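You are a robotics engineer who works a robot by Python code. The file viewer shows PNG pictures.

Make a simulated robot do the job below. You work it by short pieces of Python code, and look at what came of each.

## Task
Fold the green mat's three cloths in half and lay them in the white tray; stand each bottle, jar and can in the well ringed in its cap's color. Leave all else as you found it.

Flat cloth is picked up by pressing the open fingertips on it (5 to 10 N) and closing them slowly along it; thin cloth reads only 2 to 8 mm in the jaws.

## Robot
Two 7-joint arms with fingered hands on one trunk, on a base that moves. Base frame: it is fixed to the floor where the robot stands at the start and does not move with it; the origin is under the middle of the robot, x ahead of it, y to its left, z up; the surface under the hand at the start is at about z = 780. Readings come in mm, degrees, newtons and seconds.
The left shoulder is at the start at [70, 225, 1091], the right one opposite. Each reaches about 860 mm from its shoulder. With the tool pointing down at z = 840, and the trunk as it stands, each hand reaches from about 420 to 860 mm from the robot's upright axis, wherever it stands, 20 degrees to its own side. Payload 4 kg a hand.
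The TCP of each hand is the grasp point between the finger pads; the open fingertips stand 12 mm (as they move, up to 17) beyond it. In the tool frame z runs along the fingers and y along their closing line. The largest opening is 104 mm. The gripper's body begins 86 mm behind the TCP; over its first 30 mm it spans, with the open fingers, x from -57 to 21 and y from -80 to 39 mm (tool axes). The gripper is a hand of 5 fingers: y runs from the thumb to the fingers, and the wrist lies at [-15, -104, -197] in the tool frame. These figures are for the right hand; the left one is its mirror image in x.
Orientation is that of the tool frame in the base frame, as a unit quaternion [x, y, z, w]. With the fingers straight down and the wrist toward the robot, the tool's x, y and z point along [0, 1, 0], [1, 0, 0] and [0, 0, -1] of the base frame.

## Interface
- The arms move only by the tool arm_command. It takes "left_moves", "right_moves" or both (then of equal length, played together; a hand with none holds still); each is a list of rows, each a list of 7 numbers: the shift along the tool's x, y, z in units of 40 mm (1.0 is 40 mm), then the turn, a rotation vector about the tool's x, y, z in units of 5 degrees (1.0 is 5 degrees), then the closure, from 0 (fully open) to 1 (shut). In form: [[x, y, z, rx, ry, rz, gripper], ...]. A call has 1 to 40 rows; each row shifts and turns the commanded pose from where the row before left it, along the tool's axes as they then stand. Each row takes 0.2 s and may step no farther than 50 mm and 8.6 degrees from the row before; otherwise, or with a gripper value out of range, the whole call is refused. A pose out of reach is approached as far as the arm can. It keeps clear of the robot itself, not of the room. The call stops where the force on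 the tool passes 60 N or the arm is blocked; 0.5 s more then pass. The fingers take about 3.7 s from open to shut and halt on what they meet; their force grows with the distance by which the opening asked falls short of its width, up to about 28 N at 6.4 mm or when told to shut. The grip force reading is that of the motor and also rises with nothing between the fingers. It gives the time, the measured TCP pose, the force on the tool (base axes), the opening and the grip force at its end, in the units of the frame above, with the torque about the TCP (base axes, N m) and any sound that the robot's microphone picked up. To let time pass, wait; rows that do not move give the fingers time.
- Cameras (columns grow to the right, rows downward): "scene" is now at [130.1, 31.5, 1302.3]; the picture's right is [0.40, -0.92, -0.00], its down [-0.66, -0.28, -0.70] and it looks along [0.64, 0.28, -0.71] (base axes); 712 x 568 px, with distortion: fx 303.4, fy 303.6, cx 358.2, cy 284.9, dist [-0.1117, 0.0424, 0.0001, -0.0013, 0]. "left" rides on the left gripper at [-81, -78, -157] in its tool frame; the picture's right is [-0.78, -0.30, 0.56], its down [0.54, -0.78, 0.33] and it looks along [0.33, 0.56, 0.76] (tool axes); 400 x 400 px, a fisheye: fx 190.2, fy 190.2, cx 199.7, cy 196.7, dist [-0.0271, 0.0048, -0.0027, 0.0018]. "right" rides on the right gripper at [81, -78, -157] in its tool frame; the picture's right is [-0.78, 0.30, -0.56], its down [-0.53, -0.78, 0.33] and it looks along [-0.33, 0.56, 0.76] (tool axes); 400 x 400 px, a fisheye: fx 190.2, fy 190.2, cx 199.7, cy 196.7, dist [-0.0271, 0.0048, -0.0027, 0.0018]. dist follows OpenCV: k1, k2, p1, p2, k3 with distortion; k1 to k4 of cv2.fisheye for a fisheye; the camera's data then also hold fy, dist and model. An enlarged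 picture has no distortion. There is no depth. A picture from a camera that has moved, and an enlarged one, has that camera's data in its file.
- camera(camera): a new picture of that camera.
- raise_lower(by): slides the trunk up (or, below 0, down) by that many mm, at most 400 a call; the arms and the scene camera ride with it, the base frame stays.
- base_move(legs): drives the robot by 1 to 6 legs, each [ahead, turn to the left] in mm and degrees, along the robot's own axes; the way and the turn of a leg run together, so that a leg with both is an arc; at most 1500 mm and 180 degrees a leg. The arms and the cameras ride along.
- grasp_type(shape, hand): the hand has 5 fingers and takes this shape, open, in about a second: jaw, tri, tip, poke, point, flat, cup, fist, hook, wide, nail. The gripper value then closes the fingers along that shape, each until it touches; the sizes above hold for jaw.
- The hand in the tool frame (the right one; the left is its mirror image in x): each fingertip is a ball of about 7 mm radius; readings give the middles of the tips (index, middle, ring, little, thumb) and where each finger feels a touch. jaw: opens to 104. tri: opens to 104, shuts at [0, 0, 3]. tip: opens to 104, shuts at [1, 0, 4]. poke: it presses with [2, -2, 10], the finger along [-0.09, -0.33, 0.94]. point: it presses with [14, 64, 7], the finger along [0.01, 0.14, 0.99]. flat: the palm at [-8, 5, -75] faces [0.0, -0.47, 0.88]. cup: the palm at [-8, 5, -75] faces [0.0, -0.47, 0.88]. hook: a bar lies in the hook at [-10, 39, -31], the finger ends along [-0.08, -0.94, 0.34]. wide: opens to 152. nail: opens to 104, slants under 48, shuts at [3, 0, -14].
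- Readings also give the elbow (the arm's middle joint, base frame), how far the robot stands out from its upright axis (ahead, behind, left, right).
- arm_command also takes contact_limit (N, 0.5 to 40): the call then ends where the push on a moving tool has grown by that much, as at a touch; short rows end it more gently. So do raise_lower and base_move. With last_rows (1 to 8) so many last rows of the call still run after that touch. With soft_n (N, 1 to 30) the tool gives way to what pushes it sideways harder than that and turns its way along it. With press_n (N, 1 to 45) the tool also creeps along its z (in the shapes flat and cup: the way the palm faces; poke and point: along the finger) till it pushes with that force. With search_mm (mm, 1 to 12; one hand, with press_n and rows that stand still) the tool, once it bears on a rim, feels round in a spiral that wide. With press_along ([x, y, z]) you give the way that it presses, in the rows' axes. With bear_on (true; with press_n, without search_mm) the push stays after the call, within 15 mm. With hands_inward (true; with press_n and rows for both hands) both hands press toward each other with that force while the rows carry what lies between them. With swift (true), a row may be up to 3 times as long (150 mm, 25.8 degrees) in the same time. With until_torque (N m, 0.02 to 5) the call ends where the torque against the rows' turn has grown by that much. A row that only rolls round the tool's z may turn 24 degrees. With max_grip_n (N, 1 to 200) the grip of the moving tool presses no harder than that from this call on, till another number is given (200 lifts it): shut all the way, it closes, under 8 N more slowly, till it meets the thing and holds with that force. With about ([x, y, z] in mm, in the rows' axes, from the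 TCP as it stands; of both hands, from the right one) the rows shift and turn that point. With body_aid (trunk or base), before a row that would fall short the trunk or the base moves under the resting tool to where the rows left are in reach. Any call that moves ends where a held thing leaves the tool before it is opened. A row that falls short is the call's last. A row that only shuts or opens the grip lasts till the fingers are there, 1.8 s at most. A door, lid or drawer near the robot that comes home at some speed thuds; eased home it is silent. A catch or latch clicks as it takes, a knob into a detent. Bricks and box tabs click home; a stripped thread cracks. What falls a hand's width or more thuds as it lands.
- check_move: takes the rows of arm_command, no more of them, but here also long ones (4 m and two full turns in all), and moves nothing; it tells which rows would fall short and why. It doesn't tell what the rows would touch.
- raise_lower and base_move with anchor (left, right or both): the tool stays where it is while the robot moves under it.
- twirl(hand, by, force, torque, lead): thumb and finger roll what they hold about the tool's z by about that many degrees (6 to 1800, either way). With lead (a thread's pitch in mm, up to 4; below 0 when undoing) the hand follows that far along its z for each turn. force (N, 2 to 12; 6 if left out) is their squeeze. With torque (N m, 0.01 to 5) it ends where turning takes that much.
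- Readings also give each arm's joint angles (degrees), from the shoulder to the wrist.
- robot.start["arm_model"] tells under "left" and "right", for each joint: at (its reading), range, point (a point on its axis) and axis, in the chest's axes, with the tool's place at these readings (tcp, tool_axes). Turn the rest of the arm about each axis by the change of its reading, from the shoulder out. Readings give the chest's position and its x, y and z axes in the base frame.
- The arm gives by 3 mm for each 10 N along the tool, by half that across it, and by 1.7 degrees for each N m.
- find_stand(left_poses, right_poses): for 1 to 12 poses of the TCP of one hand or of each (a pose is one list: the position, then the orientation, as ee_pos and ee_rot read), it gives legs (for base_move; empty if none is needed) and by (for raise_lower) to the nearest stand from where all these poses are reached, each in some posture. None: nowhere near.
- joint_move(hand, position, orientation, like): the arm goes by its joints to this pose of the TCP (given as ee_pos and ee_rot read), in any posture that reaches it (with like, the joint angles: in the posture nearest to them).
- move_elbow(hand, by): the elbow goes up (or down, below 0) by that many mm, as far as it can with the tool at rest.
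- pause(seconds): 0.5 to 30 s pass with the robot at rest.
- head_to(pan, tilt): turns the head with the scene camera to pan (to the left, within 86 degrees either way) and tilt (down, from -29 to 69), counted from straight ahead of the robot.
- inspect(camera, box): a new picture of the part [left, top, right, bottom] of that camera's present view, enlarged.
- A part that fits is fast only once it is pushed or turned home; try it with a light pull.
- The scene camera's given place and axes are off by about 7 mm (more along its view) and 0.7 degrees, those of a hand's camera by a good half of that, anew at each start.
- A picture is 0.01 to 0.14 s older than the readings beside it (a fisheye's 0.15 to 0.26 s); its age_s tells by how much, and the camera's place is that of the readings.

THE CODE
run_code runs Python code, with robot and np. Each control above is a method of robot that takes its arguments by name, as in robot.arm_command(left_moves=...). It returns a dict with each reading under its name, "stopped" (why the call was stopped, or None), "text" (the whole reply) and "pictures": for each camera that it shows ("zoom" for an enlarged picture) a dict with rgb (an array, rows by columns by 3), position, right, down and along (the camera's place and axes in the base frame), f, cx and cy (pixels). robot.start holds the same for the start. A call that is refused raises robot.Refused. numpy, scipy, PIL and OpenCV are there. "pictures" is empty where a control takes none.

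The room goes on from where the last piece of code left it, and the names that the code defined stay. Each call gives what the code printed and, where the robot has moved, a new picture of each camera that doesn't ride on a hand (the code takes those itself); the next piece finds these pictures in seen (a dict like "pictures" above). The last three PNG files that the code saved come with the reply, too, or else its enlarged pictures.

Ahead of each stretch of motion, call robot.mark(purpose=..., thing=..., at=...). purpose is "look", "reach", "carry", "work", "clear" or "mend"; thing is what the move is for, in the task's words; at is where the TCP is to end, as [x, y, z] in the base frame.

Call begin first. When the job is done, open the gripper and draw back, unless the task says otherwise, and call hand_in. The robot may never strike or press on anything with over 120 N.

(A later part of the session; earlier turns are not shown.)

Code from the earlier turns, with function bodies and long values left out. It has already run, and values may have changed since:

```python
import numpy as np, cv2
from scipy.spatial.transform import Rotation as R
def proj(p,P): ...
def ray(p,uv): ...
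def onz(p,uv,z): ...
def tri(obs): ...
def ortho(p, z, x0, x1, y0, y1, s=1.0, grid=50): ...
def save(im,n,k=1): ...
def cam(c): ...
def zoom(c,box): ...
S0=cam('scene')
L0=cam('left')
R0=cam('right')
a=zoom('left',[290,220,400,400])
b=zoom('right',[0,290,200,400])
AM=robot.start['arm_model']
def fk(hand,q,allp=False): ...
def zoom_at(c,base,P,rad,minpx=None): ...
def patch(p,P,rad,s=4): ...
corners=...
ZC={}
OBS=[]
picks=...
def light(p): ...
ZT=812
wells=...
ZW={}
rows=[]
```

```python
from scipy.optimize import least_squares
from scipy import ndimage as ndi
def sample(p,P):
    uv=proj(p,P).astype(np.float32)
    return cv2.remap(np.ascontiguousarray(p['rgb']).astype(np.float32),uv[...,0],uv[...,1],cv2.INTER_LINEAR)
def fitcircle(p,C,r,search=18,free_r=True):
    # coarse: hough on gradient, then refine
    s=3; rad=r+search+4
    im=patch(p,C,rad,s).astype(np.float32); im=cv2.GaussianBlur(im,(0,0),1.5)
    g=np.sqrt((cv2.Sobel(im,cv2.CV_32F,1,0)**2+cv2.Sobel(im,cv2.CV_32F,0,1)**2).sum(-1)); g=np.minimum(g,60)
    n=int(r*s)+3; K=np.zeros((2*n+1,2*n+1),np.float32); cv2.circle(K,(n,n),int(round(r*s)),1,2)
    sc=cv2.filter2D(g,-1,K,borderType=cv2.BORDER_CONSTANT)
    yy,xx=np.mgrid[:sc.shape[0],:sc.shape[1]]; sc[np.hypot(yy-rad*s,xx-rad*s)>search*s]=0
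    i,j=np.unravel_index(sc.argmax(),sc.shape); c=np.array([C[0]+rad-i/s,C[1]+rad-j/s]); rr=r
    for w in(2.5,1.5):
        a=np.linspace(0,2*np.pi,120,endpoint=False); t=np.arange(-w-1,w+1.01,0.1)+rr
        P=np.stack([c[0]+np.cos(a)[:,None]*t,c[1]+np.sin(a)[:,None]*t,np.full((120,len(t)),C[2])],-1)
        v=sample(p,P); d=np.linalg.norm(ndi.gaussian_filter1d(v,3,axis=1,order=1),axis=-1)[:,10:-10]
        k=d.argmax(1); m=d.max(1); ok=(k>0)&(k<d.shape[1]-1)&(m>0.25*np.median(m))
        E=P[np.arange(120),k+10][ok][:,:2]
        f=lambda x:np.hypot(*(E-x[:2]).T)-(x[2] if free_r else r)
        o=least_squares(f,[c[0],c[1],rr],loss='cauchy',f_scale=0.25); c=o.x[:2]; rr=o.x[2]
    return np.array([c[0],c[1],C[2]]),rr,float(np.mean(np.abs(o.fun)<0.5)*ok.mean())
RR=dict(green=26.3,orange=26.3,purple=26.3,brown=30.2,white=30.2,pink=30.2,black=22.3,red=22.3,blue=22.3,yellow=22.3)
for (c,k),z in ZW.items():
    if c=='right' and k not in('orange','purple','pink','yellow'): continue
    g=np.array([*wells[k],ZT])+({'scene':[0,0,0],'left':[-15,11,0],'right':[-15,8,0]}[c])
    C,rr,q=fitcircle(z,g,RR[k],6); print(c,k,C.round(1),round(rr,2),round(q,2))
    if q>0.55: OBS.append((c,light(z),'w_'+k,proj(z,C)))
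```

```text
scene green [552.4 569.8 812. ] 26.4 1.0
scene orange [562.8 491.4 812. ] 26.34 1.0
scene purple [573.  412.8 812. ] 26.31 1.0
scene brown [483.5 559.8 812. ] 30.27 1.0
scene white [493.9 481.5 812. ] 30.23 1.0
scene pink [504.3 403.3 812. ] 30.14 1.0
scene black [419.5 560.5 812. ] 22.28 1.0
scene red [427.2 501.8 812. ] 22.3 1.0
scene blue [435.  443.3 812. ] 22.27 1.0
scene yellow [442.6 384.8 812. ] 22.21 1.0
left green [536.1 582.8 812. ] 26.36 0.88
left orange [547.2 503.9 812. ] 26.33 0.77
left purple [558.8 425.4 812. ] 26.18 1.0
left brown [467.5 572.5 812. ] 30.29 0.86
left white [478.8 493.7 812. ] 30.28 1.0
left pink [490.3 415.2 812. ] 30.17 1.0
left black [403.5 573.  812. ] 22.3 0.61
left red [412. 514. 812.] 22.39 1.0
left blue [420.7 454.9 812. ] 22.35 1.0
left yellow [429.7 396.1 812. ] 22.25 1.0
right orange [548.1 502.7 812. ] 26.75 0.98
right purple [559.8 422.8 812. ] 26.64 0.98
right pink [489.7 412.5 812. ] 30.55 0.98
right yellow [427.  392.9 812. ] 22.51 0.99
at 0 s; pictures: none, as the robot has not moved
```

```python
CAL={c:np.zeros(6) for c in('scene','left','right')}
def corr(c,p,x=None):
    x=CAL[c] if x is None else x
    B=np.array([p['right'],p['down'],p['along']]).T
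    U,_,Vt=np.linalg.svd(B); B=U@Vt
    q=dict(p); q['position']=p['position']+B@x[:3]; B2=B@R.from_rotvec(np.radians(x[3:])).as_matrix()
    q['right'],q['down'],q['along']=B2.T
    return q
PRI={'scene':np.array([4,4,6,.45,.45,.45]),'left':np.array([2.4,2.4,3.5,.27,.27,.27]),'right':np.array([2.4,2.4,3.5,.27,.27,.27])}
FIX={}   # name -> (xyz, sigma)
ZPRI=[(780,5.)]
def grp(n): return 0 if n[:2] in('b_','g_','r_') else (1 if n.startswith('w_') else None)
def bundle(verbose=True):
    names=sorted({o[2] for o in OBS}); X0=[]
    for n in names:
        ob=[(corr(o[0],o[1]),o[3]) for o in OBS if o[2]==n]; g=grp(n)
        X0.append(FIX[n][0] if n in FIX else (onz(*ob[0],[781,812][g]) if g is not None else tri(ob)[0]))
    x0=np.concatenate([CAL['scene'],CAL['left'],CAL['right'],[781,812],np.ravel(X0)])
    D=[]
    for o in OBS:
        p=o[1]; d=ray(p,o[3]); B=np.array([p['right'],p['down'],p['along']]).T; U,_,Vt=np.linalg.svd(B)
        D.append((('scene','left','right').index(o[0]),p['position'],U@Vt,np.linalg.solve(B,d),names.index(o[2]),o[4] if len(o)>4 else (0.4 if o[2].startswith('w_') else 0.8)))
    ci=np.array([d[0] for d in D]);po=np.array([d[1] for d in D]);Bs=np.array([d[2] for d in D]);dc=np.array([d[3] for d in D]);ni=np.array([d[4] for d in D]);sg=np.array([d[5] for d in D])
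    def rs(x):
        c=x[:18].reshape(3,6); X=x[20:].reshape(-1,3); Rm=R.from_rotvec(np.radians(c[:,3:])).as_matrix()
        o=po+np.einsum('nij,nj->ni',Bs,c[ci,:3]); d=np.einsum('nij,njk,nk->ni',Bs,Rm[ci],dc)
        return np.cross(X[ni]-o,d)
    def f(x):
        c=x[:18].reshape(3,6); X=x[20:].reshape(-1,3)
        r=[(rs(x)/sg[:,None]).ravel()]+[c[i]/PRI[k] for i,k in enumerate(('scene','left','right'))]+[[(x[18]-1-z)/s for z,s in ZPRI]]
        r.append([(X[i,2]-x[18+grp(n)])/(0.7,0.1)[grp(n)] for i,n in enumerate(names) if grp(n) is not None])
        for i,n in enumerate(names):
            if n in FIX: r.append((X[i]-FIX[n][0])/FIX[n][1])
        return np.concatenate(r)
    o=least_squares(f,x0,loss='soft_l1',f_scale=2.5,x_scale='jac'); x=o.x
    for i,k in enumerate(('scene','left','right')): CAL[k]=x[6*i:6*i+6]
    sd=np.sqrt(np.diag(np.linalg.inv(o.jac.T@o.jac)))
    PT={n:x[20+3*i:23+3*i] for i,n in enumerate(names)}
    if verbose:
        for k in CAL: print(k,CAL[k].round(2))
        print('planes',x[18:20].round(1),sd[18:20].round(1)); e=np.linalg.norm(rs(x),axis=1); print('res rms',np.sqrt((e**2).mean()).round(2),'worst',[(OBS[i][0],OBS[i][2],e[i].round(1)) for i in np.argsort(-e)[:4]])
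        for i,n in enumerate(names): print(n,PT[n].round(1),sd[20+3*i:23+3*i].round(1))
    return PT
np.set_printoptions(suppress=True,linewidth=160)
PT=bundle()
```

```text
scene [ -2.31  -1.15 -11.81  -0.5   -0.55  -0.39]
left [ 2.74 -0.42 -4.14  0.4   0.11  0.06]
right [-2.38 -2.63  5.26 -0.14 -0.13  0.01]
planes [783.7 813.1] [4.1 3.9]
res rms 0.17 worst [('right', 'g_fl', np.float64(0.4)), ('left', 'g_fl', np.float64(0.3)), ('scene', 'b_nr', np.float64(0.3)), ('left', 'b_fl', np.float64(0.3))]
b_fl [647.9 355.4 783.7] [4.8 2.9 4.2]
b_fr [687.7 110.7 783.7] [5.3 2.8 4.2]
b_nl [400.1 317.6 783.7] [2.8 2.5 4.2]
b_nr [440.1  73.1 783.7] [3.  2.6 4.2]
g_fl [941.5 389.2 783.8] [8.3 3.7 4.2]
g_fr [961.6 142.1 783.6] [8.6 3.2 4.2]
g_nl [689.8 368.5 783.7] [5.3 3.1 4.2]
g_nr [712.  121.5 783.6] [5.5 2.8 4.2]
r_fl [796.3  99.1 783.7] [6.5 3.  4.2]
r_fr [ 832.  -146.1  783.7] [7.2 5.2 4.2]
r_nl [546.8  65.9 783.7] [3.9 2.8 4.2]
r_nr [ 582.3 -178.5  783.7] [4.5 5.  4.2]
w_black [404.  567.4 813.1] [3.  4.4 3.9]
w_blue [420.9 449.2 813.1] [3.  3.3 3.9]
w_brown [468.3 566.8 813.1] [3.4 4.4 3.9]
w_green [537.2 576.9 813.1] [4.  4.5 3.9]
w_orange [548.4 497.9 813.1] [4.  3.8 3.9]
w_pink [490.9 409.2 813.1] [3.4 3.  3.9]
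w_purple [559.7 419.2 813.1] [4.  3.1 3.9]
w_red [412.4 508.3 813.1] [3.  3.8 3.9]
w_white [479.5 487.9 813.1] [3.4 3.6 3.9]
w_yellow [429.5 390.2 813.1] [3.  2.8 3.9]
at 0 s; pictures: none, as the robot has not moved
```

```python
TL=zoom_at('left',L0,(920,-50,795),190); TR=zoom_at('right',R0,(920,-50,795),190)
save(np.hstack([TL['rgb'],TR['rgb']]),'a.png',2)
def CO(c,p): return corr(c,p)
save(np.vstack([ortho(CO('left',TL),812,780,1060,-280,160,2),ortho(CO('right',TR),812,780,1060,-280,160,2)]),'b.png')
```

```text
at 0 s; pictures: a.png, b.png
```

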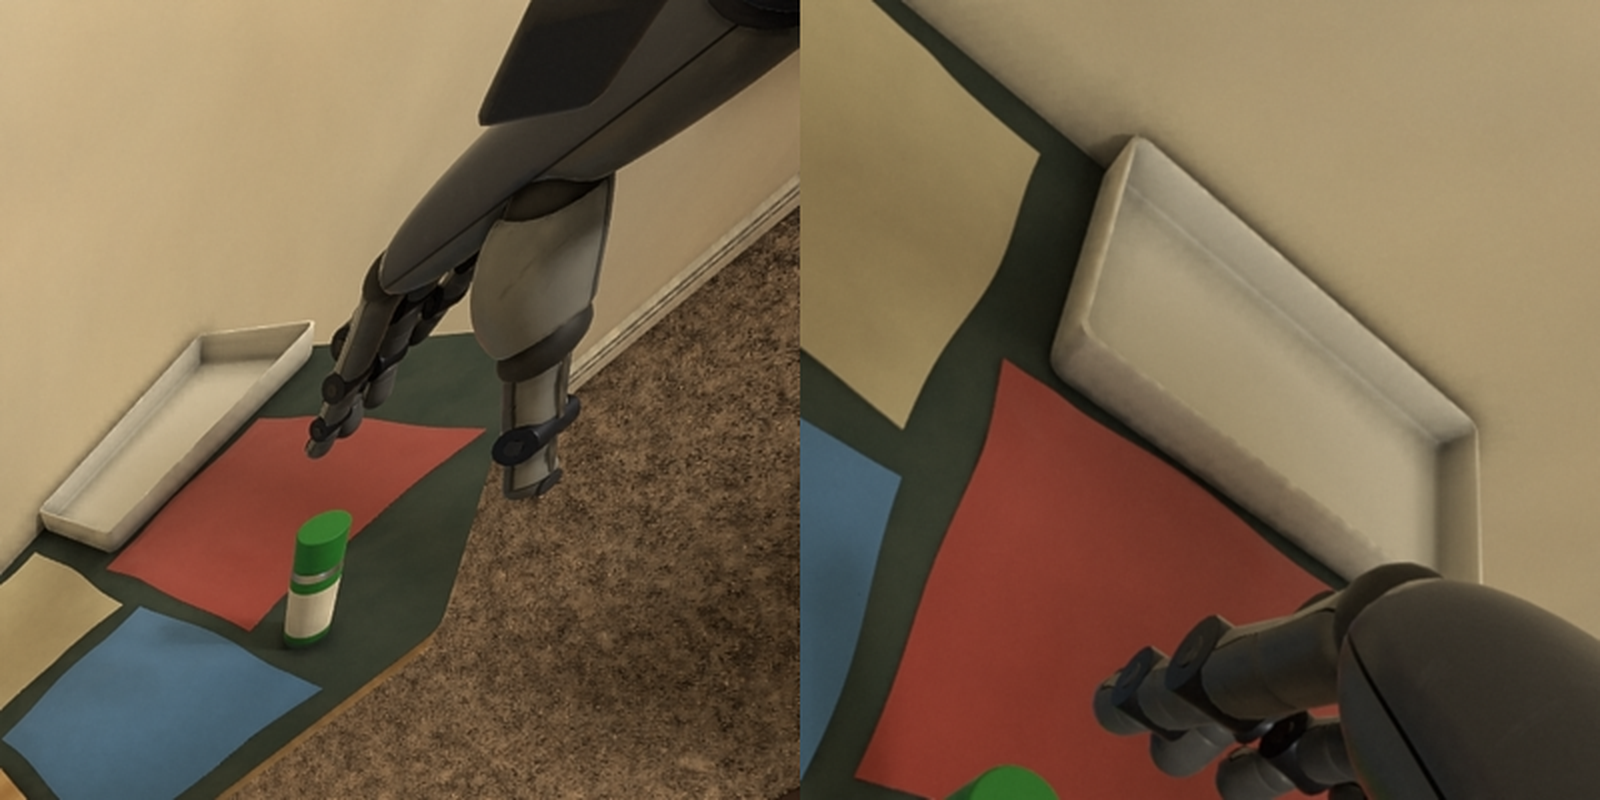

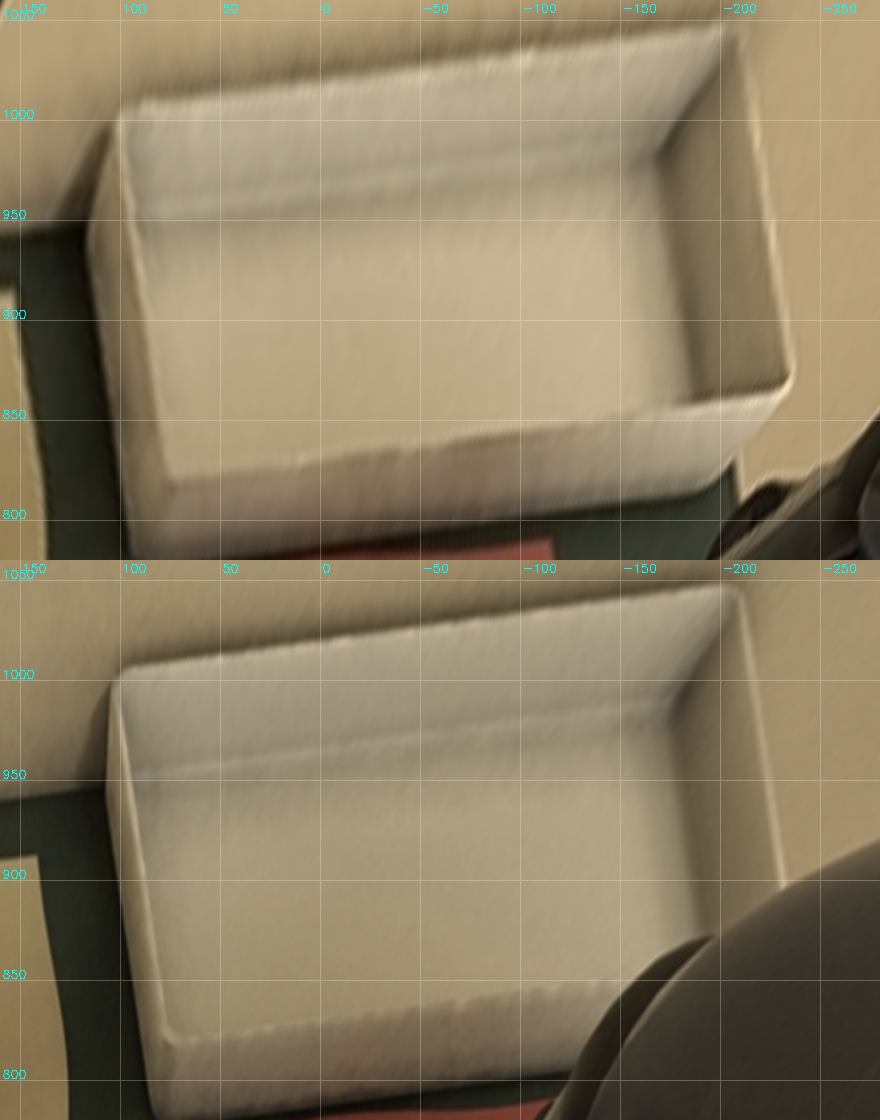

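```python
Zg={c:zoom_at(c,b,(497,38,835),70) for c,b in(('scene',S0),('left',L0),('right',R0))}
save(np.hstack([ortho(CO(c,Zg[c]),888,450,550,-10,90,4,25) for c in Zg]),'a.png')
Zbl=zoom_at('left',L0,(545,250,783),190); Zbs=zoom_at('scene',S0,(545,250,783),170)
save(ortho(CO('left',Zbl),783.7,380,720,40,420,3),'b.png'); save(ortho(CO('scene',Zbs),783.7,380,720,40,420,3),'c.png')
```

```text
at 0 s; pictures: a.png, b.png, c.png
```

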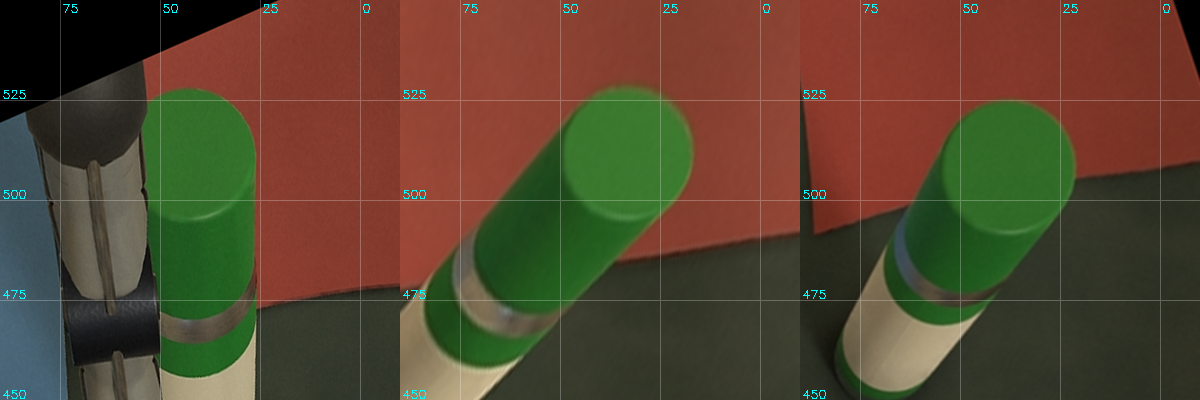

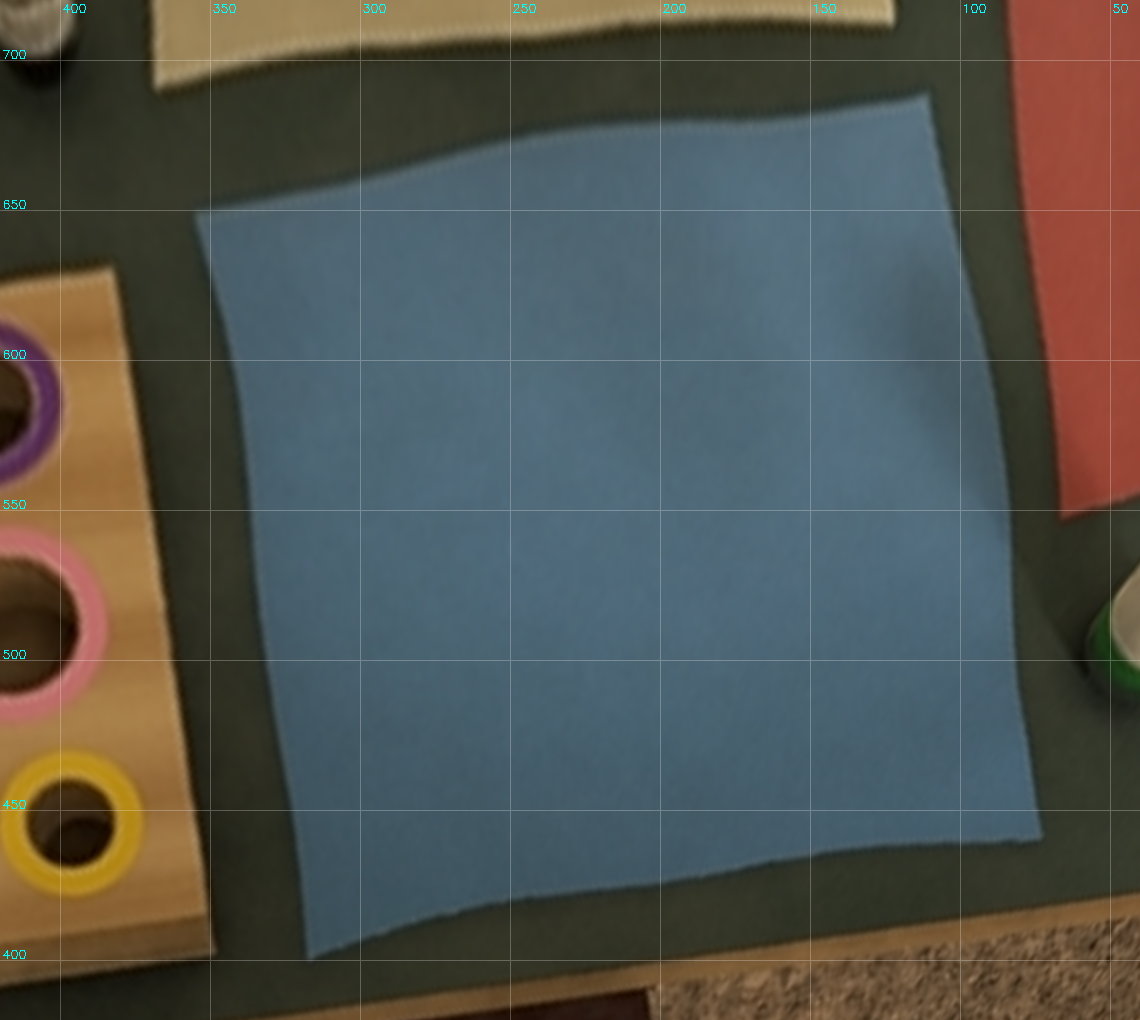

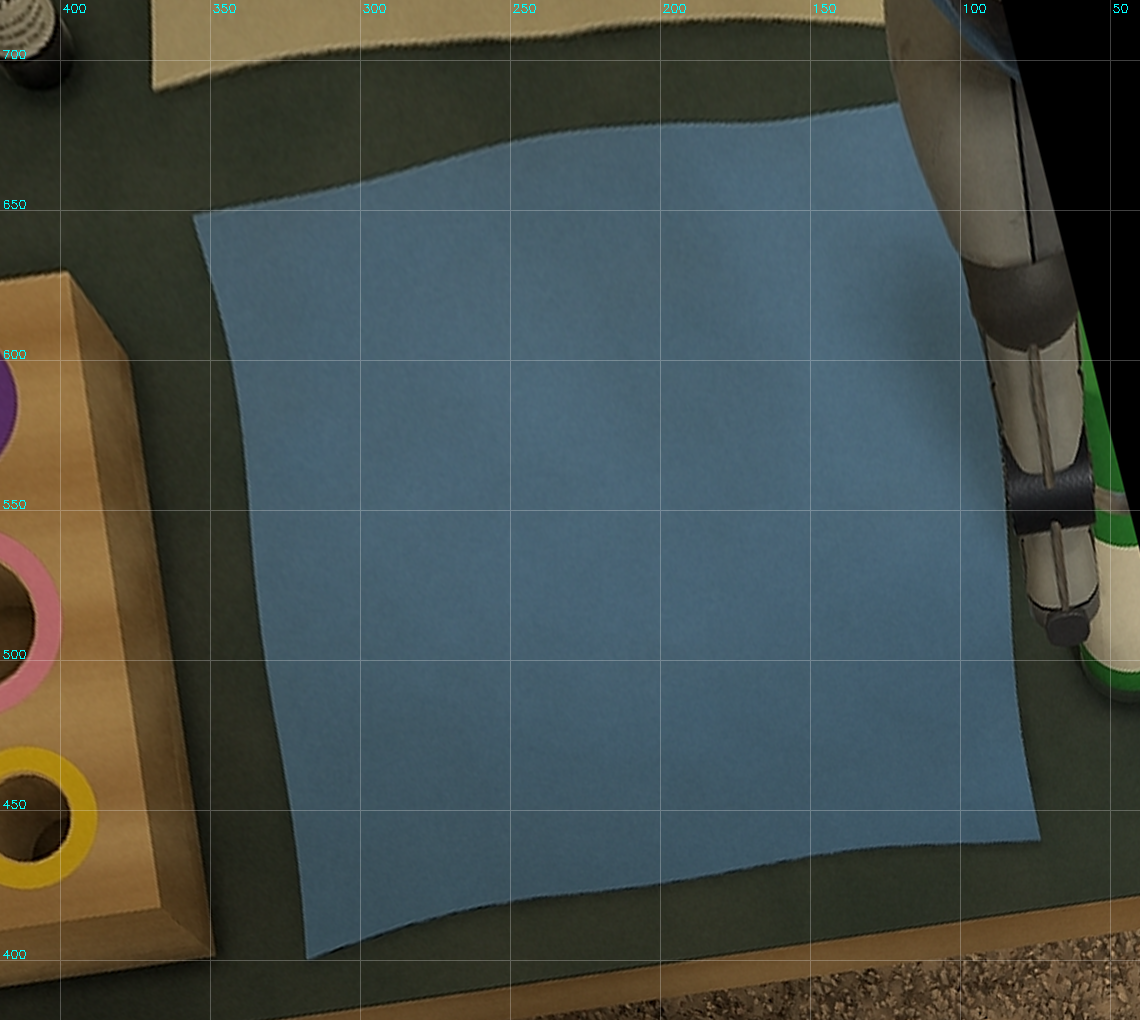

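```python
ST=dict(robot.start)
def upd(r):
    for k,v in r.items():
        if k not in('pictures',): ST[k]=v
    return r
def pose(h): return np.array(ST[h+'_ee_pos'],float),R.from_quat(ST[h+'_ee_rot'])
R_DN=R.from_matrix(np.array([[0,1,0],[1,0,0],[0,0,-1]]).T)
def ori(h,yaw,pitch=0,roll=0):
    # yaw: heading of tool y; pitch>0: fingers point forward; roll>0: wrist leans outward
    s=1 if h=='right' else -1
    return R.from_euler('z',yaw,degrees=True)*R.from_euler('y',-pitch,degrees=True)*R.from_euler('x',s*roll,degrees=True)*R_DN
print(ori('right',0,0,10).apply([0,0,-100]),ori('left',0,20,10).apply([0,0,-100]))
def rows_from(p0,r0,seq):
    out=[];p,r=p0,r0
    for P,O,g in seq:
        out.append([*(r.inv().apply(np.array(P)-p)/40),*(np.degrees((r.inv()*O).as_rotvec())/5),float(np.clip(g,0,1))]); p,r=np.array(P,float),O
    return [[float(v) for v in o] for o in out]
pR=np.array([562,106,794.]);pL=np.array([531.5,306,794.])
for roll in(0,4,8,12):
    r=robot.check_move(left_moves=rows_from(*pose('left'),[(pL+[0,0,120],ori('left',8.6,0,roll),.45),(pL,ori('left',8.6,0,roll),.45)]),right_moves=rows_from(*pose('right'),[(pR+[0,0,120],ori('right',8.6,0,roll),.45),(pR,ori('right',8.6,0,roll),.45)]))
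    print(roll,r['text'])
a=np.linspace(0,2*np.pi,24); can=np.concatenate([np.stack([504+17*np.cos(a),42+17*np.sin(a),np.full(24,z)],1) for z in(897,870)])
ct=ori('right',8.6,0,8).inv().apply(can-pR); p,r=pose('right'); cw=r.apply(ct)+p
ims=[]
for c,b in(('scene',S0),('left',L0),('right',R0)):
    z=zoom_at(c,b,p+[-40,0,80],110) if c!='right' else zoom(c,[170,130,400,360]); im=cv2.resize(z['rgb'],None,fx=600/z['rgb'].shape[0],fy=600/z['rgb'].shape[0]); k=600/z['rgb'].shape[0]
    for u in proj(CO(c,z),cw): cv2.circle(im,tuple((u*k).astype(int)),2,(0,255,0),-1)
    ims.append(im)
save(np.hstack(ims),'a.png')
```

```text
[  0.         -17.36481777  98.4807753 ] [-33.68240888  17.36481777  92.54165784]
0 every row is in reach
left fingertips at the last pose, as now bent (base frame): [[589.0, 310.0, 789.0], [588.0, 327.0, 788.0], [586.0, 344.0, 792.0], [581.0, 358.0, 811.0], [473.0, 298.0, 790.0]]
right fingertips at the last pose, as now bent (base frame): [[618.0, 121.0, 790.0], [622.0, 104.0, 789.0], [624.0, 88.0, 794.0], [625.0, 73.0, 813.0], [504.0, 98.0, 791.0]]
4 every row is in reach
left fingertips at the last pose, as now bent (base frame): [[589.0, 310.0, 790.0], [588.0, 327.0, 788.0], [586.0, 344.0, 791.0], [581.0, 359.0, 808.0], [473.0, 298.0, 790.0]]
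right fingertips at the last pose, as now bent (base frame): [[618.0, 121.0, 791.0], [622.0, 105.0, 789.0], [624.0, 88.0, 792.0], [625.0, 71.0, 809.0], [504.0, 98.0, 791.0]]
8 every row is in reach
left fingertips at the last pose, as now bent (base frame): [[589.0, 309.0, 790.0], [588.0, 326.0, 787.0], [586.0, 343.0, 789.0], [580.0, 360.0, 805.0], [473.0, 298.0, 791.0]]
right fingertips at the last pose, as now bent (base frame): [[618.0, 121.0, 791.0], [622.0, 105.0, 788.0], [624.0, 88.0, 790.0], [625.0, 70.0, 806.0], [504.0, 98.0, 791.0]]
12 every row is in reach
left fingertips at the last pose, as now bent (base frame): [[589.0, 309.0, 791.0], [588.0, 326.0, 786.0], [586.0, 343.0, 787.0], [580.0, 361.0, 802.0], [473.0, 298.0, 791.0]]
right fingertips at the last pose, as now bent (base frame): [[618.0, 122.0, 792.0], [622.0, 106.0, 787.0], [624.0, 88.0, 788.0], [625.0, 70.0, 803.0], [504.0, 98.0, 791.0]]
at 0 s; pictures: scene, a.png
```

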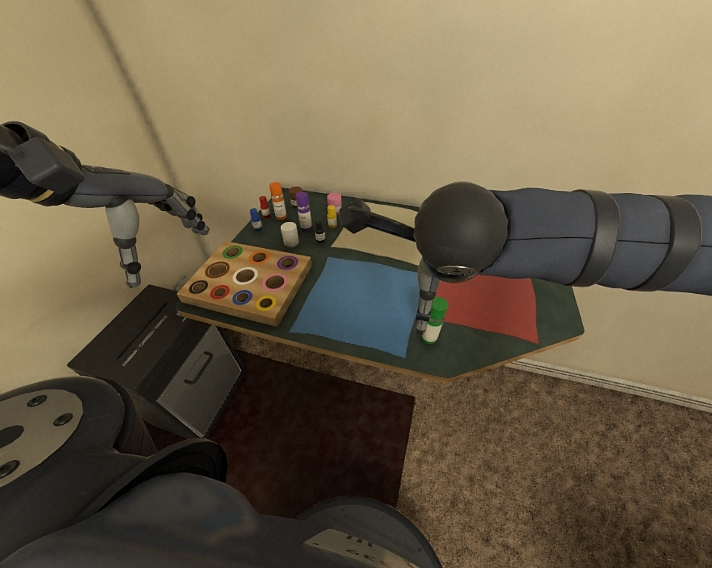

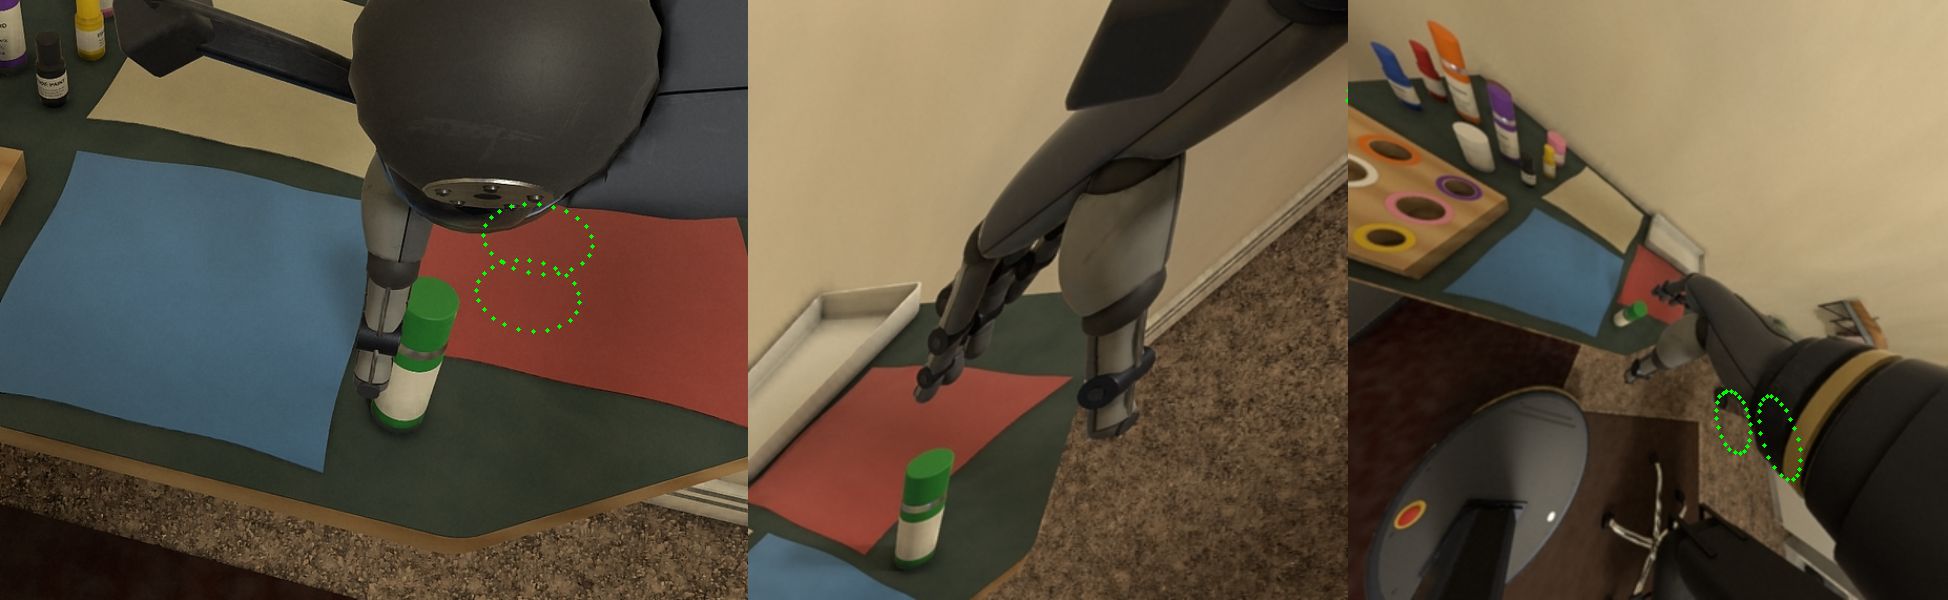

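```python
def plane_view(p,O,ex,ey,x0,x1,y0,y1,s=3,grid=20):
    xs=np.arange(x0,x1,1/s); ys=np.arange(y0,y1,1/s); X,Y=np.meshgrid(xs,ys)
    P=np.array(O)+X[...,None]*np.array(ex)+Y[...,None]*np.array(ey)
    uv=proj(p,P).astype(np.float32); im=cv2.remap(np.ascontiguousarray(p['rgb']),uv[...,0],uv[...,1],cv2.INTER_CUBIC); ov=im.copy()
    for x in range(int(np.ceil(x0/grid))*grid,int(x1),grid): cv2.line(ov,(int((x-x0)*s),0),(int((x-x0)*s),im.shape[0]),(255,255,255),1)
    for y in range(int(np.ceil(y0/grid))*grid,int(y1),grid): cv2.line(ov,(0,int((y-y0)*s)),(im.shape[1],int((y-y0)*s)),(255,255,255),1)
    im=cv2.addWeighted(im,.75,ov,.25,0)
    for x in range(int(np.ceil(x0/grid))*grid,int(x1),grid): cv2.putText(im,str(x),(int((x-x0)*s)+2,12),0,.4,(0,255,255),1)
    for y in range(int(np.ceil(y0/grid))*grid,int(y1),grid): cv2.putText(im,str(y),(2,int((y-y0)*s)-2),0,.4,(0,255,255),1)
    return im
p,r=pose('right'); M=r.as_matrix()
z=zoom('left',[280,0,400,120])
A=plane_view(CO('left',z),p-15*M[:,0],M[:,1],M[:,2],-160,100,-250,30,2.5)
z=zoom('scene',[320,160,520,340])
B=plane_view(CO('scene',z),p-78*M[:,1],-M[:,0],M[:,2],-140,100,-250,30,2.5)
save(np.hstack([A,B]),'a.png')
v=np.array([-np.sin(np.radians(8.6)),np.cos(np.radians(8.6)),0])
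for S in(190,170,150,120):
    r=robot.check_move(left_moves=rows_from(*pose('left'),[(pR+S*v+[0,0,120],ori('left',8.6),.45)]),right_moves=rows_from(*pose('right'),[(pR+[0,0,120],ori('right',8.6),.45)]))
    print(S,r['text'].split('left fingertips')[0])
```

```text
190 every row is in reach

170 every row is in reach

150 every row is in reach

120 every row is in reach
at 0 s; pictures: scene, a.png
```

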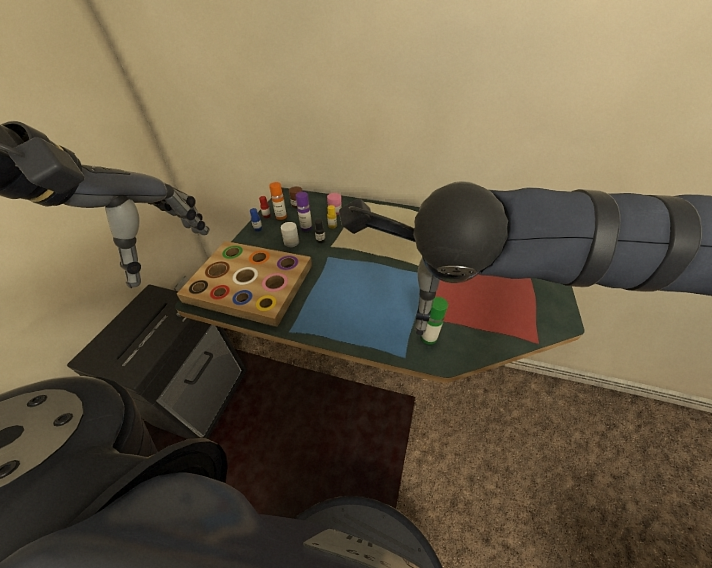

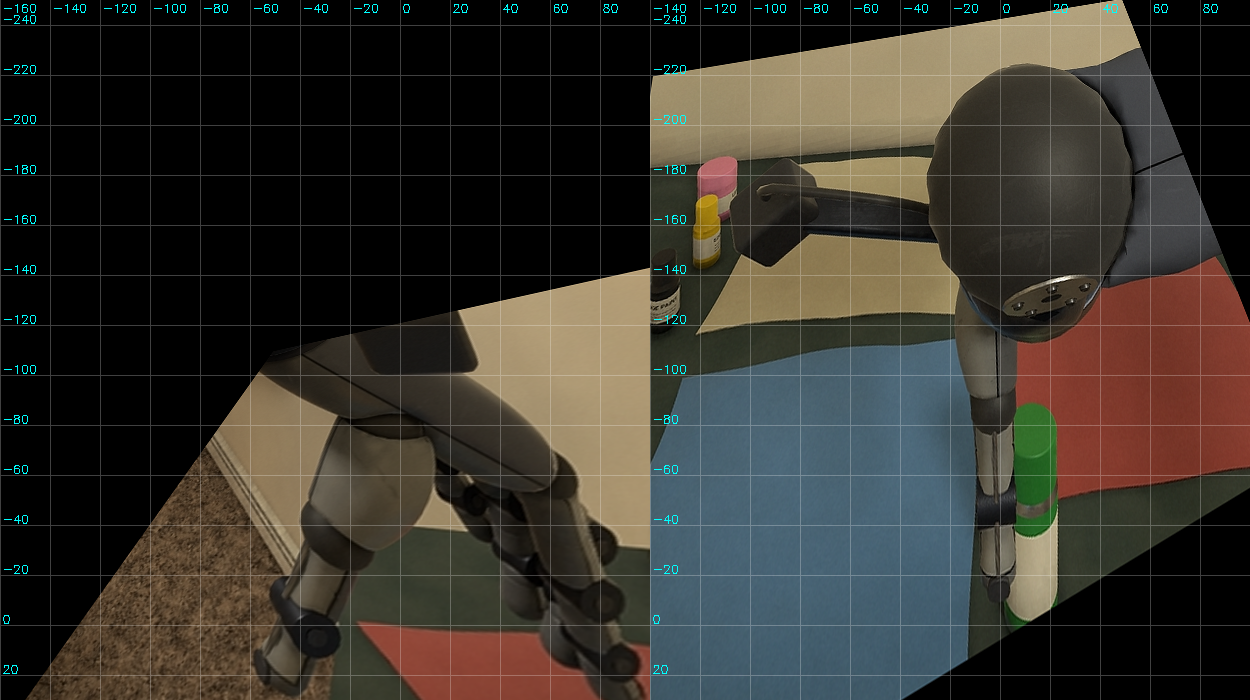

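```python
from scipy.interpolate import PchipInterpolator
GR={'left':0.,'right':0.}
def curve(h,wps,start=None):
    p0,r0=pose(h) if start is None else start[:2]
    g0=GR[h] if start is None else start[2]
    Ps=[p0]+[np.array(w[0],float) for w in wps]; Os=[r0]; Gs=[g0]
    for w in wps:
        Os.append(w[1] if len(w)>1 and w[1] is not None else Os[-1]); Gs.append(w[2] if len(w)>2 and w[2] is not None else Gs[-1])
    d=[max(np.linalg.norm(Ps[i+1]-Ps[i]),5*np.degrees((Os[i].inv()*Os[i+1]).magnitude()),1e-3) for i in range(len(wps))]
    return Ps,Os,Gs,np.array(d)
def plan(left=None,right=None,vmax=32,n=None,sync=False,ease=True):
    C={h:curve(h,w) for h,w in(('left',left),('right',right)) if w}
    if sync:
        d=np.max([c[3] for c in C.values()],0); C={h:(*c[:3],d) for h,c in C.items()}
    def seqs(n):
        t=np.linspace(0,1,2001); a=min(0.35,2.5/n)
        w=np.clip(np.minimum(t,1-t)/a,0,1)*0.85+0.15 if ease else np.ones_like(t)
        s=np.cumsum(w); s=(s-s[0])/(s[-1]-s[0]); s=np.interp(np.arange(1,n+1)/n,t,s); out={}
        for h,(Ps,Os,Gs,d) in C.items():
            u=np.r_[0,np.cumsum(d)]/d.sum(); ref=Os[len(Os)//2]
            P=PchipInterpolator(u,np.array(Ps))(s); V=PchipInterpolator(u,np.array([(ref.inv()*o).as_rotvec() for o in Os]))(s); G=np.interp(s,u,Gs)
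            out[h]=[(P[i],ref*R.from_rotvec(V[i]),G[i]) for i in range(n)]
        return out
    for k in ([n] if n else range(1,41)):
        q=seqs(k); rows={h:np.array(rows_from(*pose(h),q[h])) for h in q}
        if all(np.linalg.norm(x[:,:3],axis=1).max()*40<=vmax and np.linalg.norm(x[:,3:6],axis=1).max()*5<=8 for x in rows.values()): break
    return {h+'_moves':rows[h].tolist() for h in rows},q
def brief(r):
    print('t',r.get('time'),'stopped:',r.get('stopped'))
    for h in('left','right'):
        print(' ',h,r[h+'_ee_pos'],'F',r[h+'_force'],'w',r[h+'_width'],'gf',r[h+'_gripper_force'],'q',np.round(r[h+'_joint angles']).astype(int).tolist(),'elbow',r[h+'_elbow'])
    known=set(robot.start.keys())
    for l in r['text'].split('\n'):
        if l.split(':')[0] not in known: print('  |',l)
def go(left=None,right=None,vmax=32,n=None,sync=False,ease=True,check=True,quiet=False,hold=0,**kw):
    mv,q=plan(left,right,vmax,n,sync,ease)
    for k in mv: mv[k]+= [[0,0,0,0,0,0,mv[k][-1][6]]]*hold
    if check:
        t=robot.check_move(**mv)['text']
        if not t.startswith('every row is in reach'): raise RuntimeError(t)
    r=upd(robot.arm_command(**mv,**kw))
    for h in q: GR[h]=float(q[h][-1][2])
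    if not quiet: brief(r)
    return r
oL=ori('left',2.6,2.5,9); oR=ori('right',8.6,0.5,0)
pR=np.array([561.5,111,794.]);pL=np.array([531.5,307,794.])
robot.mark(purpose='reach',thing='blue cloth',at=pR.tolist())
r=go(left=[(pL+[-25,8,130],oL,.4),(pL+[0,0,45],oL,.46)],right=[(pR+[-10,-3,140],oR,.4),(pR+[0,0,45],oR,.46)],sync=True)
print(r['left_fingertips'],r['right_fingertips'])
L1=cam('left');R1=cam('right');S1=cam('scene')
save(np.hstack([L1['rgb'],R1['rgb']]),'a.png',2)
save(zoom('scene',[250,190,520,400]),'b.png',1.5)
```

```text
t 4.2 stopped: None
  left [531.4, 306.7, 838.0] F [0.2, 0.4, 0.4] w 56.8 gf 0.1 q [42, 71, -47, 116, 53, -59, 50] elbow [162.0, 531.0, 1009.0]
  right [561.5, 111.2, 838.6] F [1.9, -3.3, -1.3] w 56.4 gf 0.0 q [91, 2, -102, 85, -126, 71, -95] elbow [400.0, -214.0, 1095.0]
  | left joints allow a turn about the tool's z of: [200.0, -130.0]
  | right joints allow a turn about the tool's z of: [60.0, -50.0]
[[-4.9, 36.0, 3.7], [11.0, 35.0, 3.6], [27.4, 35.9, -0.1], [43.0, 38.2, -12.5], [0.1, -35.7, 2.5]] [[5.6, 35.2, 4.2], [-11.2, 34.8, 4.4], [-26.7, 35.9, 0.2], [-41.8, 37.3, -12.0], [-0.6, -36.2, 3.4]]
at 4 s; pictures: scene, a.png, b.png
```

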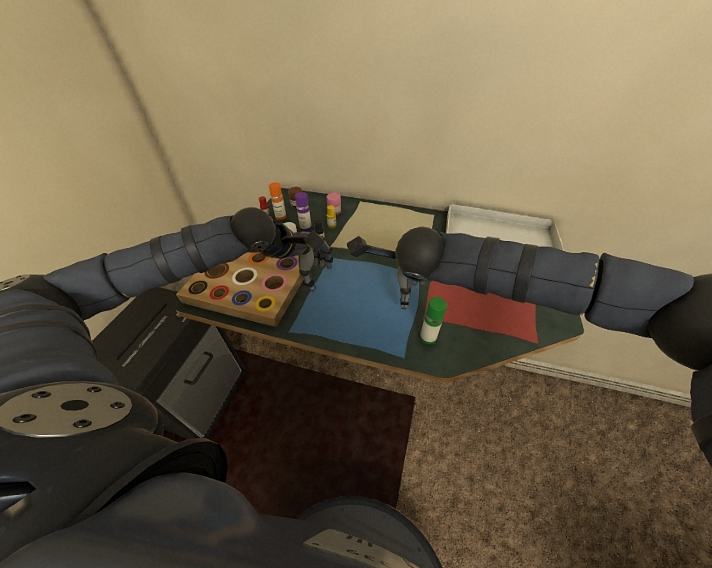

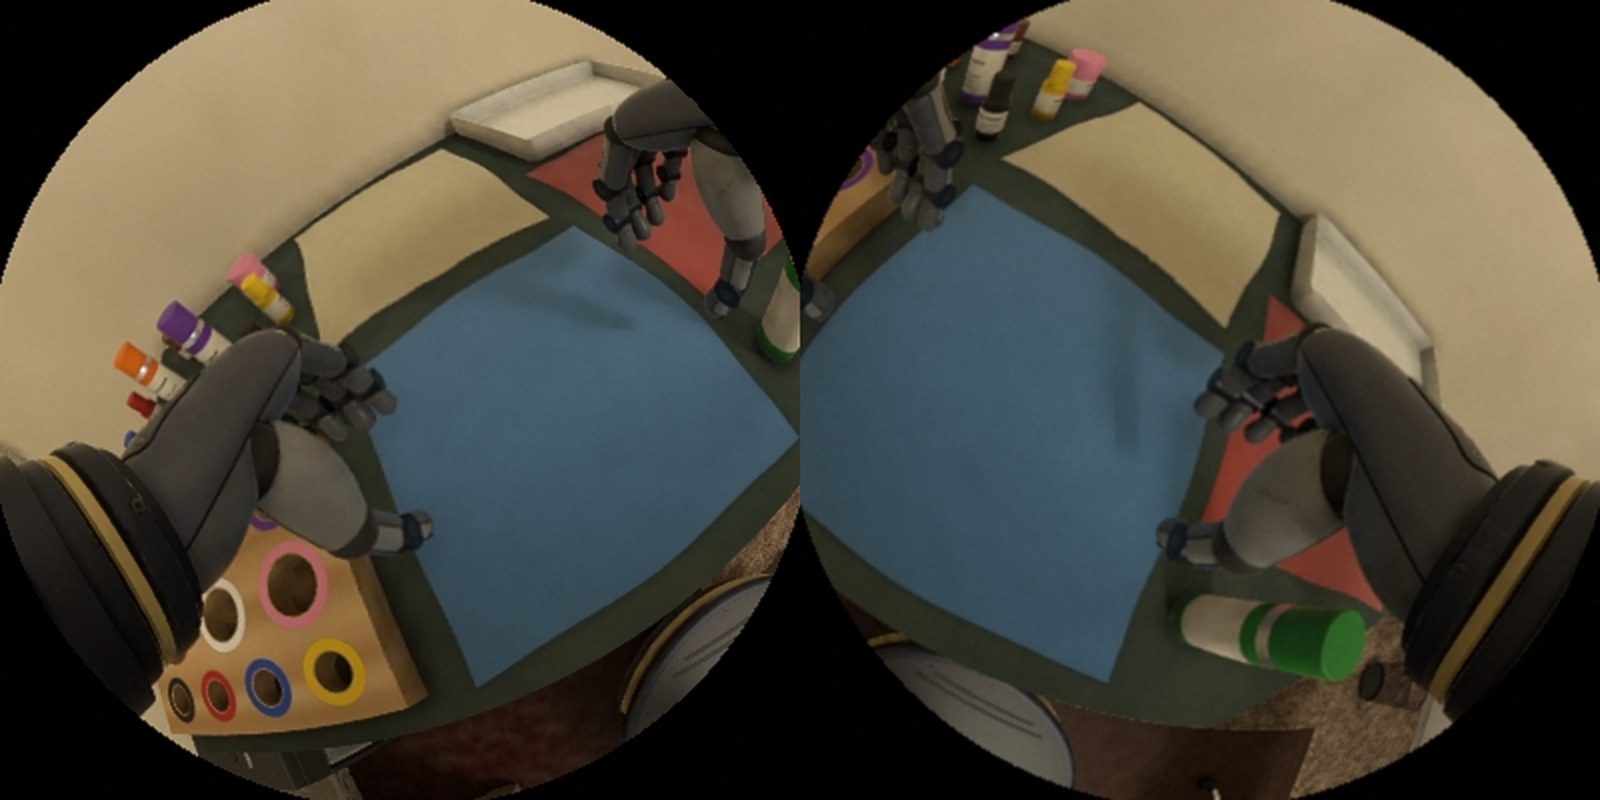

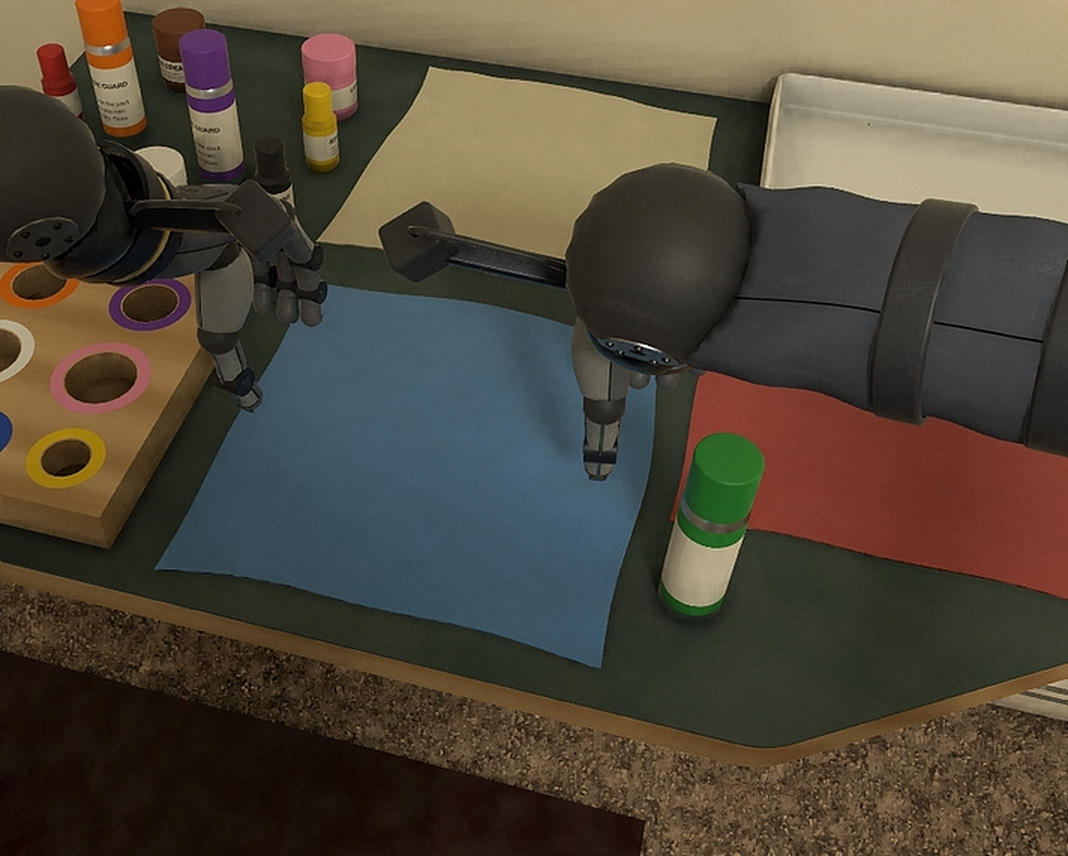

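```python
def fitcorner(p,C,rad=14,s=6):
    im=patch(p,C,rad,s).astype(np.float32); im=cv2.GaussianBlur(im,(0,0),1.0)
    X=im.reshape(-1,3); _,lab,ce=cv2.kmeans(X,2,None,(3,20,.5),3,cv2.KMEANS_PP_CENTERS)
    a,b=(ce[0],ce[1]) if ce[0].sum()<ce[1].sum() else (ce[1],ce[0])
    t=((im-a)@(b-a))/((b-a)@(b-a)); m=(t>0.5).astype(np.uint8)
    n,l,st,_=cv2.connectedComponentsWithStats(m); m=(l==1+st[1:,4].argmax()).astype(np.uint8)
    c=max(cv2.findContours(m,cv2.RETR_EXTERNAL,cv2.CHAIN_APPROX_NONE)[0],key=len)[:,0].astype(float)
    N=m.shape[0]; c=c[(c.min(1)>1)&(c.max(1)<N-2)]
    ce=np.array(np.nonzero(m)[::-1]).mean(1); d=np.array([N/2,N/2])-ce; d=np.sign(d)/2**.5
    k=c[(c@d).argmax()]; e=c-k; dist=np.hypot(*e.T); L=[]
    for sel in(np.abs(e[:,0])>np.abs(e[:,1]),np.abs(e[:,0])<np.abs(e[:,1])):
        q=c[sel&(dist>1.5*s)&(dist<10*s)]; vx,vy,x0,y0=cv2.fitLine(q.astype(np.float32),cv2.DIST_L2,0,.01,.01).ravel(); L.append((np.array([x0,y0]),np.array([vx,vy])))
    tt=np.linalg.solve(np.array([L[0][1],-L[1][1]]).T,L[1][0]-L[0][0]); k=L[0][0]+tt[0]*L[0][1]+0.5*np.sign(d)
    return np.array([C[0]+rad-k[1]/s,C[1]+rad-k[0]/s,C[2]])
def addobs(c,base,names,tol=6):
    for n in names:
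        try:
            P=PT[n]; z=zoom_at(c,CO(c,base),P,40 if n[0]=='w' else 22); zc=CO(c,z)
            if n[0]=='w': C,rr,q=fitcircle(zc,P,RR[n[2:]],4)
            else: C=fitcorner(zc,P); rr=0;q=1
            ok=q>0.55 and np.linalg.norm(C-P)<tol
            print(c,n,(C-P)[:2].round(1),round(rr,2),round(q,2),ok)
            if ok: OBS.append((c,light(z),n,proj(zc,C)))
        except Exception as e: print(c,n,'fail',e)
addobs('left',L1,['b_nl','b_fr','b_nr','g_nr','g_fr','g_fl','r_fl','w_pink','w_yellow','w_blue','w_red'])
addobs('right',R1,['b_nr','b_fl','g_nl','g_nr','g_fl','g_fr','r_fl'])
addobs('scene',S1,['g_fl','g_fr'])
PT=bundle()
Zt=zoom('scene',[435,190,575,260]); save(Zt,'a.png',1.5)
```

```text
left b_nl [ 1.9 -0.3] 0 1 True
left b_fr [1.  0.5] 0 1 True
left b_nr fail OpenCV(4.12.0) /io/opencv/modules/imgproc/src/linefit.cpp:50: error: (-215:Assertion failed) count > 0 in function 'fitLine2D_wods'

left g_nr [1.  0.4] 0 1 True
left g_fr [-1.1  0.6] 0 1 True
left g_fl [ 1.1 -0.4] 0 1 True
left r_fl [1.2 0.4] 0 1 True
left w_pink [ 1.9 -0.8] 30.27 1.0 True
left w_yellow [ 2.  -0.6] 22.35 1.0 True
left w_blue [ 2.  -0.4] 22.42 1.0 True
left w_red [ 2.1 -0.1] 22.38 0.99 True
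right b_nr [-0.1  1.1] 0 1 True
right b_fl [-1.4 -0.2] 0 1 True
right g_nl [-1.8 -0.2] 0 1 True
right g_nr [-2.3  1. ] 0 1 True
right g_fl [-2.2  0.5] 0 1 True
right g_fr [-4.   0.9] 0 1 True
right r_fl [-1.9  1.5] 0 1 True
scene g_fl [0.8 1.2] 0 1 True
scene g_fr [0.8 0.6] 0 1 True
scene [ -1.22  -1.54 -15.4   -0.6   -0.59  -0.58]
left [ 3.18  1.3  -5.85  0.39  0.1  -0.17]
right [-0.79 -2.2   4.67 -0.07 -0.14 -0.24]
planes [782.2 811.2] [2.2 2.3]
res rms 0.26 worst [('right', 'g_fl', np.float64(0.7)), ('right', 'g_nr', np.float64(0.6)), ('right', 'g_nl', np.float64(0.5)), ('right', 'b_nr', np.float64(0.5))]
b_fl [648.1 356.  782.2] [2.1 1.9 2.3]
b_fr [689.8 110.  782.1] [2.3 1.9 2.3]
b_nl [399.1 317.3 782.1] [1.9 1.9 2.3]
b_nr [440.3  71.1 782.3] [2.  1.8 2.2]
g_fl [943.3 391.3 782.4] [2.8 1.9 2.2]
g_fr [965.2 142.6 782. ] [2.9 2.  2.2]
g_nl [690.1 369.4 782.2] [2.2 1.9 2.3]
g_nr [713.9 120.9 782.1] [2.3 1.9 2.3]
r_fl [799.3  98.8 782.2] [2.5 1.9 2.3]
r_fr [ 836.8 -148.7  782.2] [3.2 2.7 2.3]
r_nl [548.1  64.3 782.1] [2.1 1.9 2.3]
r_nr [ 584.9 -182.   782.1] [2.5 2.3 2.3]
w_black [402.2 568.6 811.2] [2.  2.  2.3]
w_blue [419.7 450.  811.2] [1.9 1.9 2.3]
w_brown [466.8 568.2 811.2] [2.  2.  2.3]
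w_green [536.1 578.6 811.2] [2.  2.  2.3]
w_orange [547.8 499.3 811.2] [2.  1.9 2.3]
w_pink [490.4 409.9 811.2] [1.9 1.8 2.3]
w_purple [559.6 420.2 811.2] [2.  1.8 2.3]
w_red [411.  509.4 811.2] [1.9 1.9 2.3]
w_white [478.5 489.  811.2] [2.  1.9 2.3]
w_yellow [428.6 390.6 811.2] [1.9 1.8 2.3]
at 4 s; pictures: a.png
```

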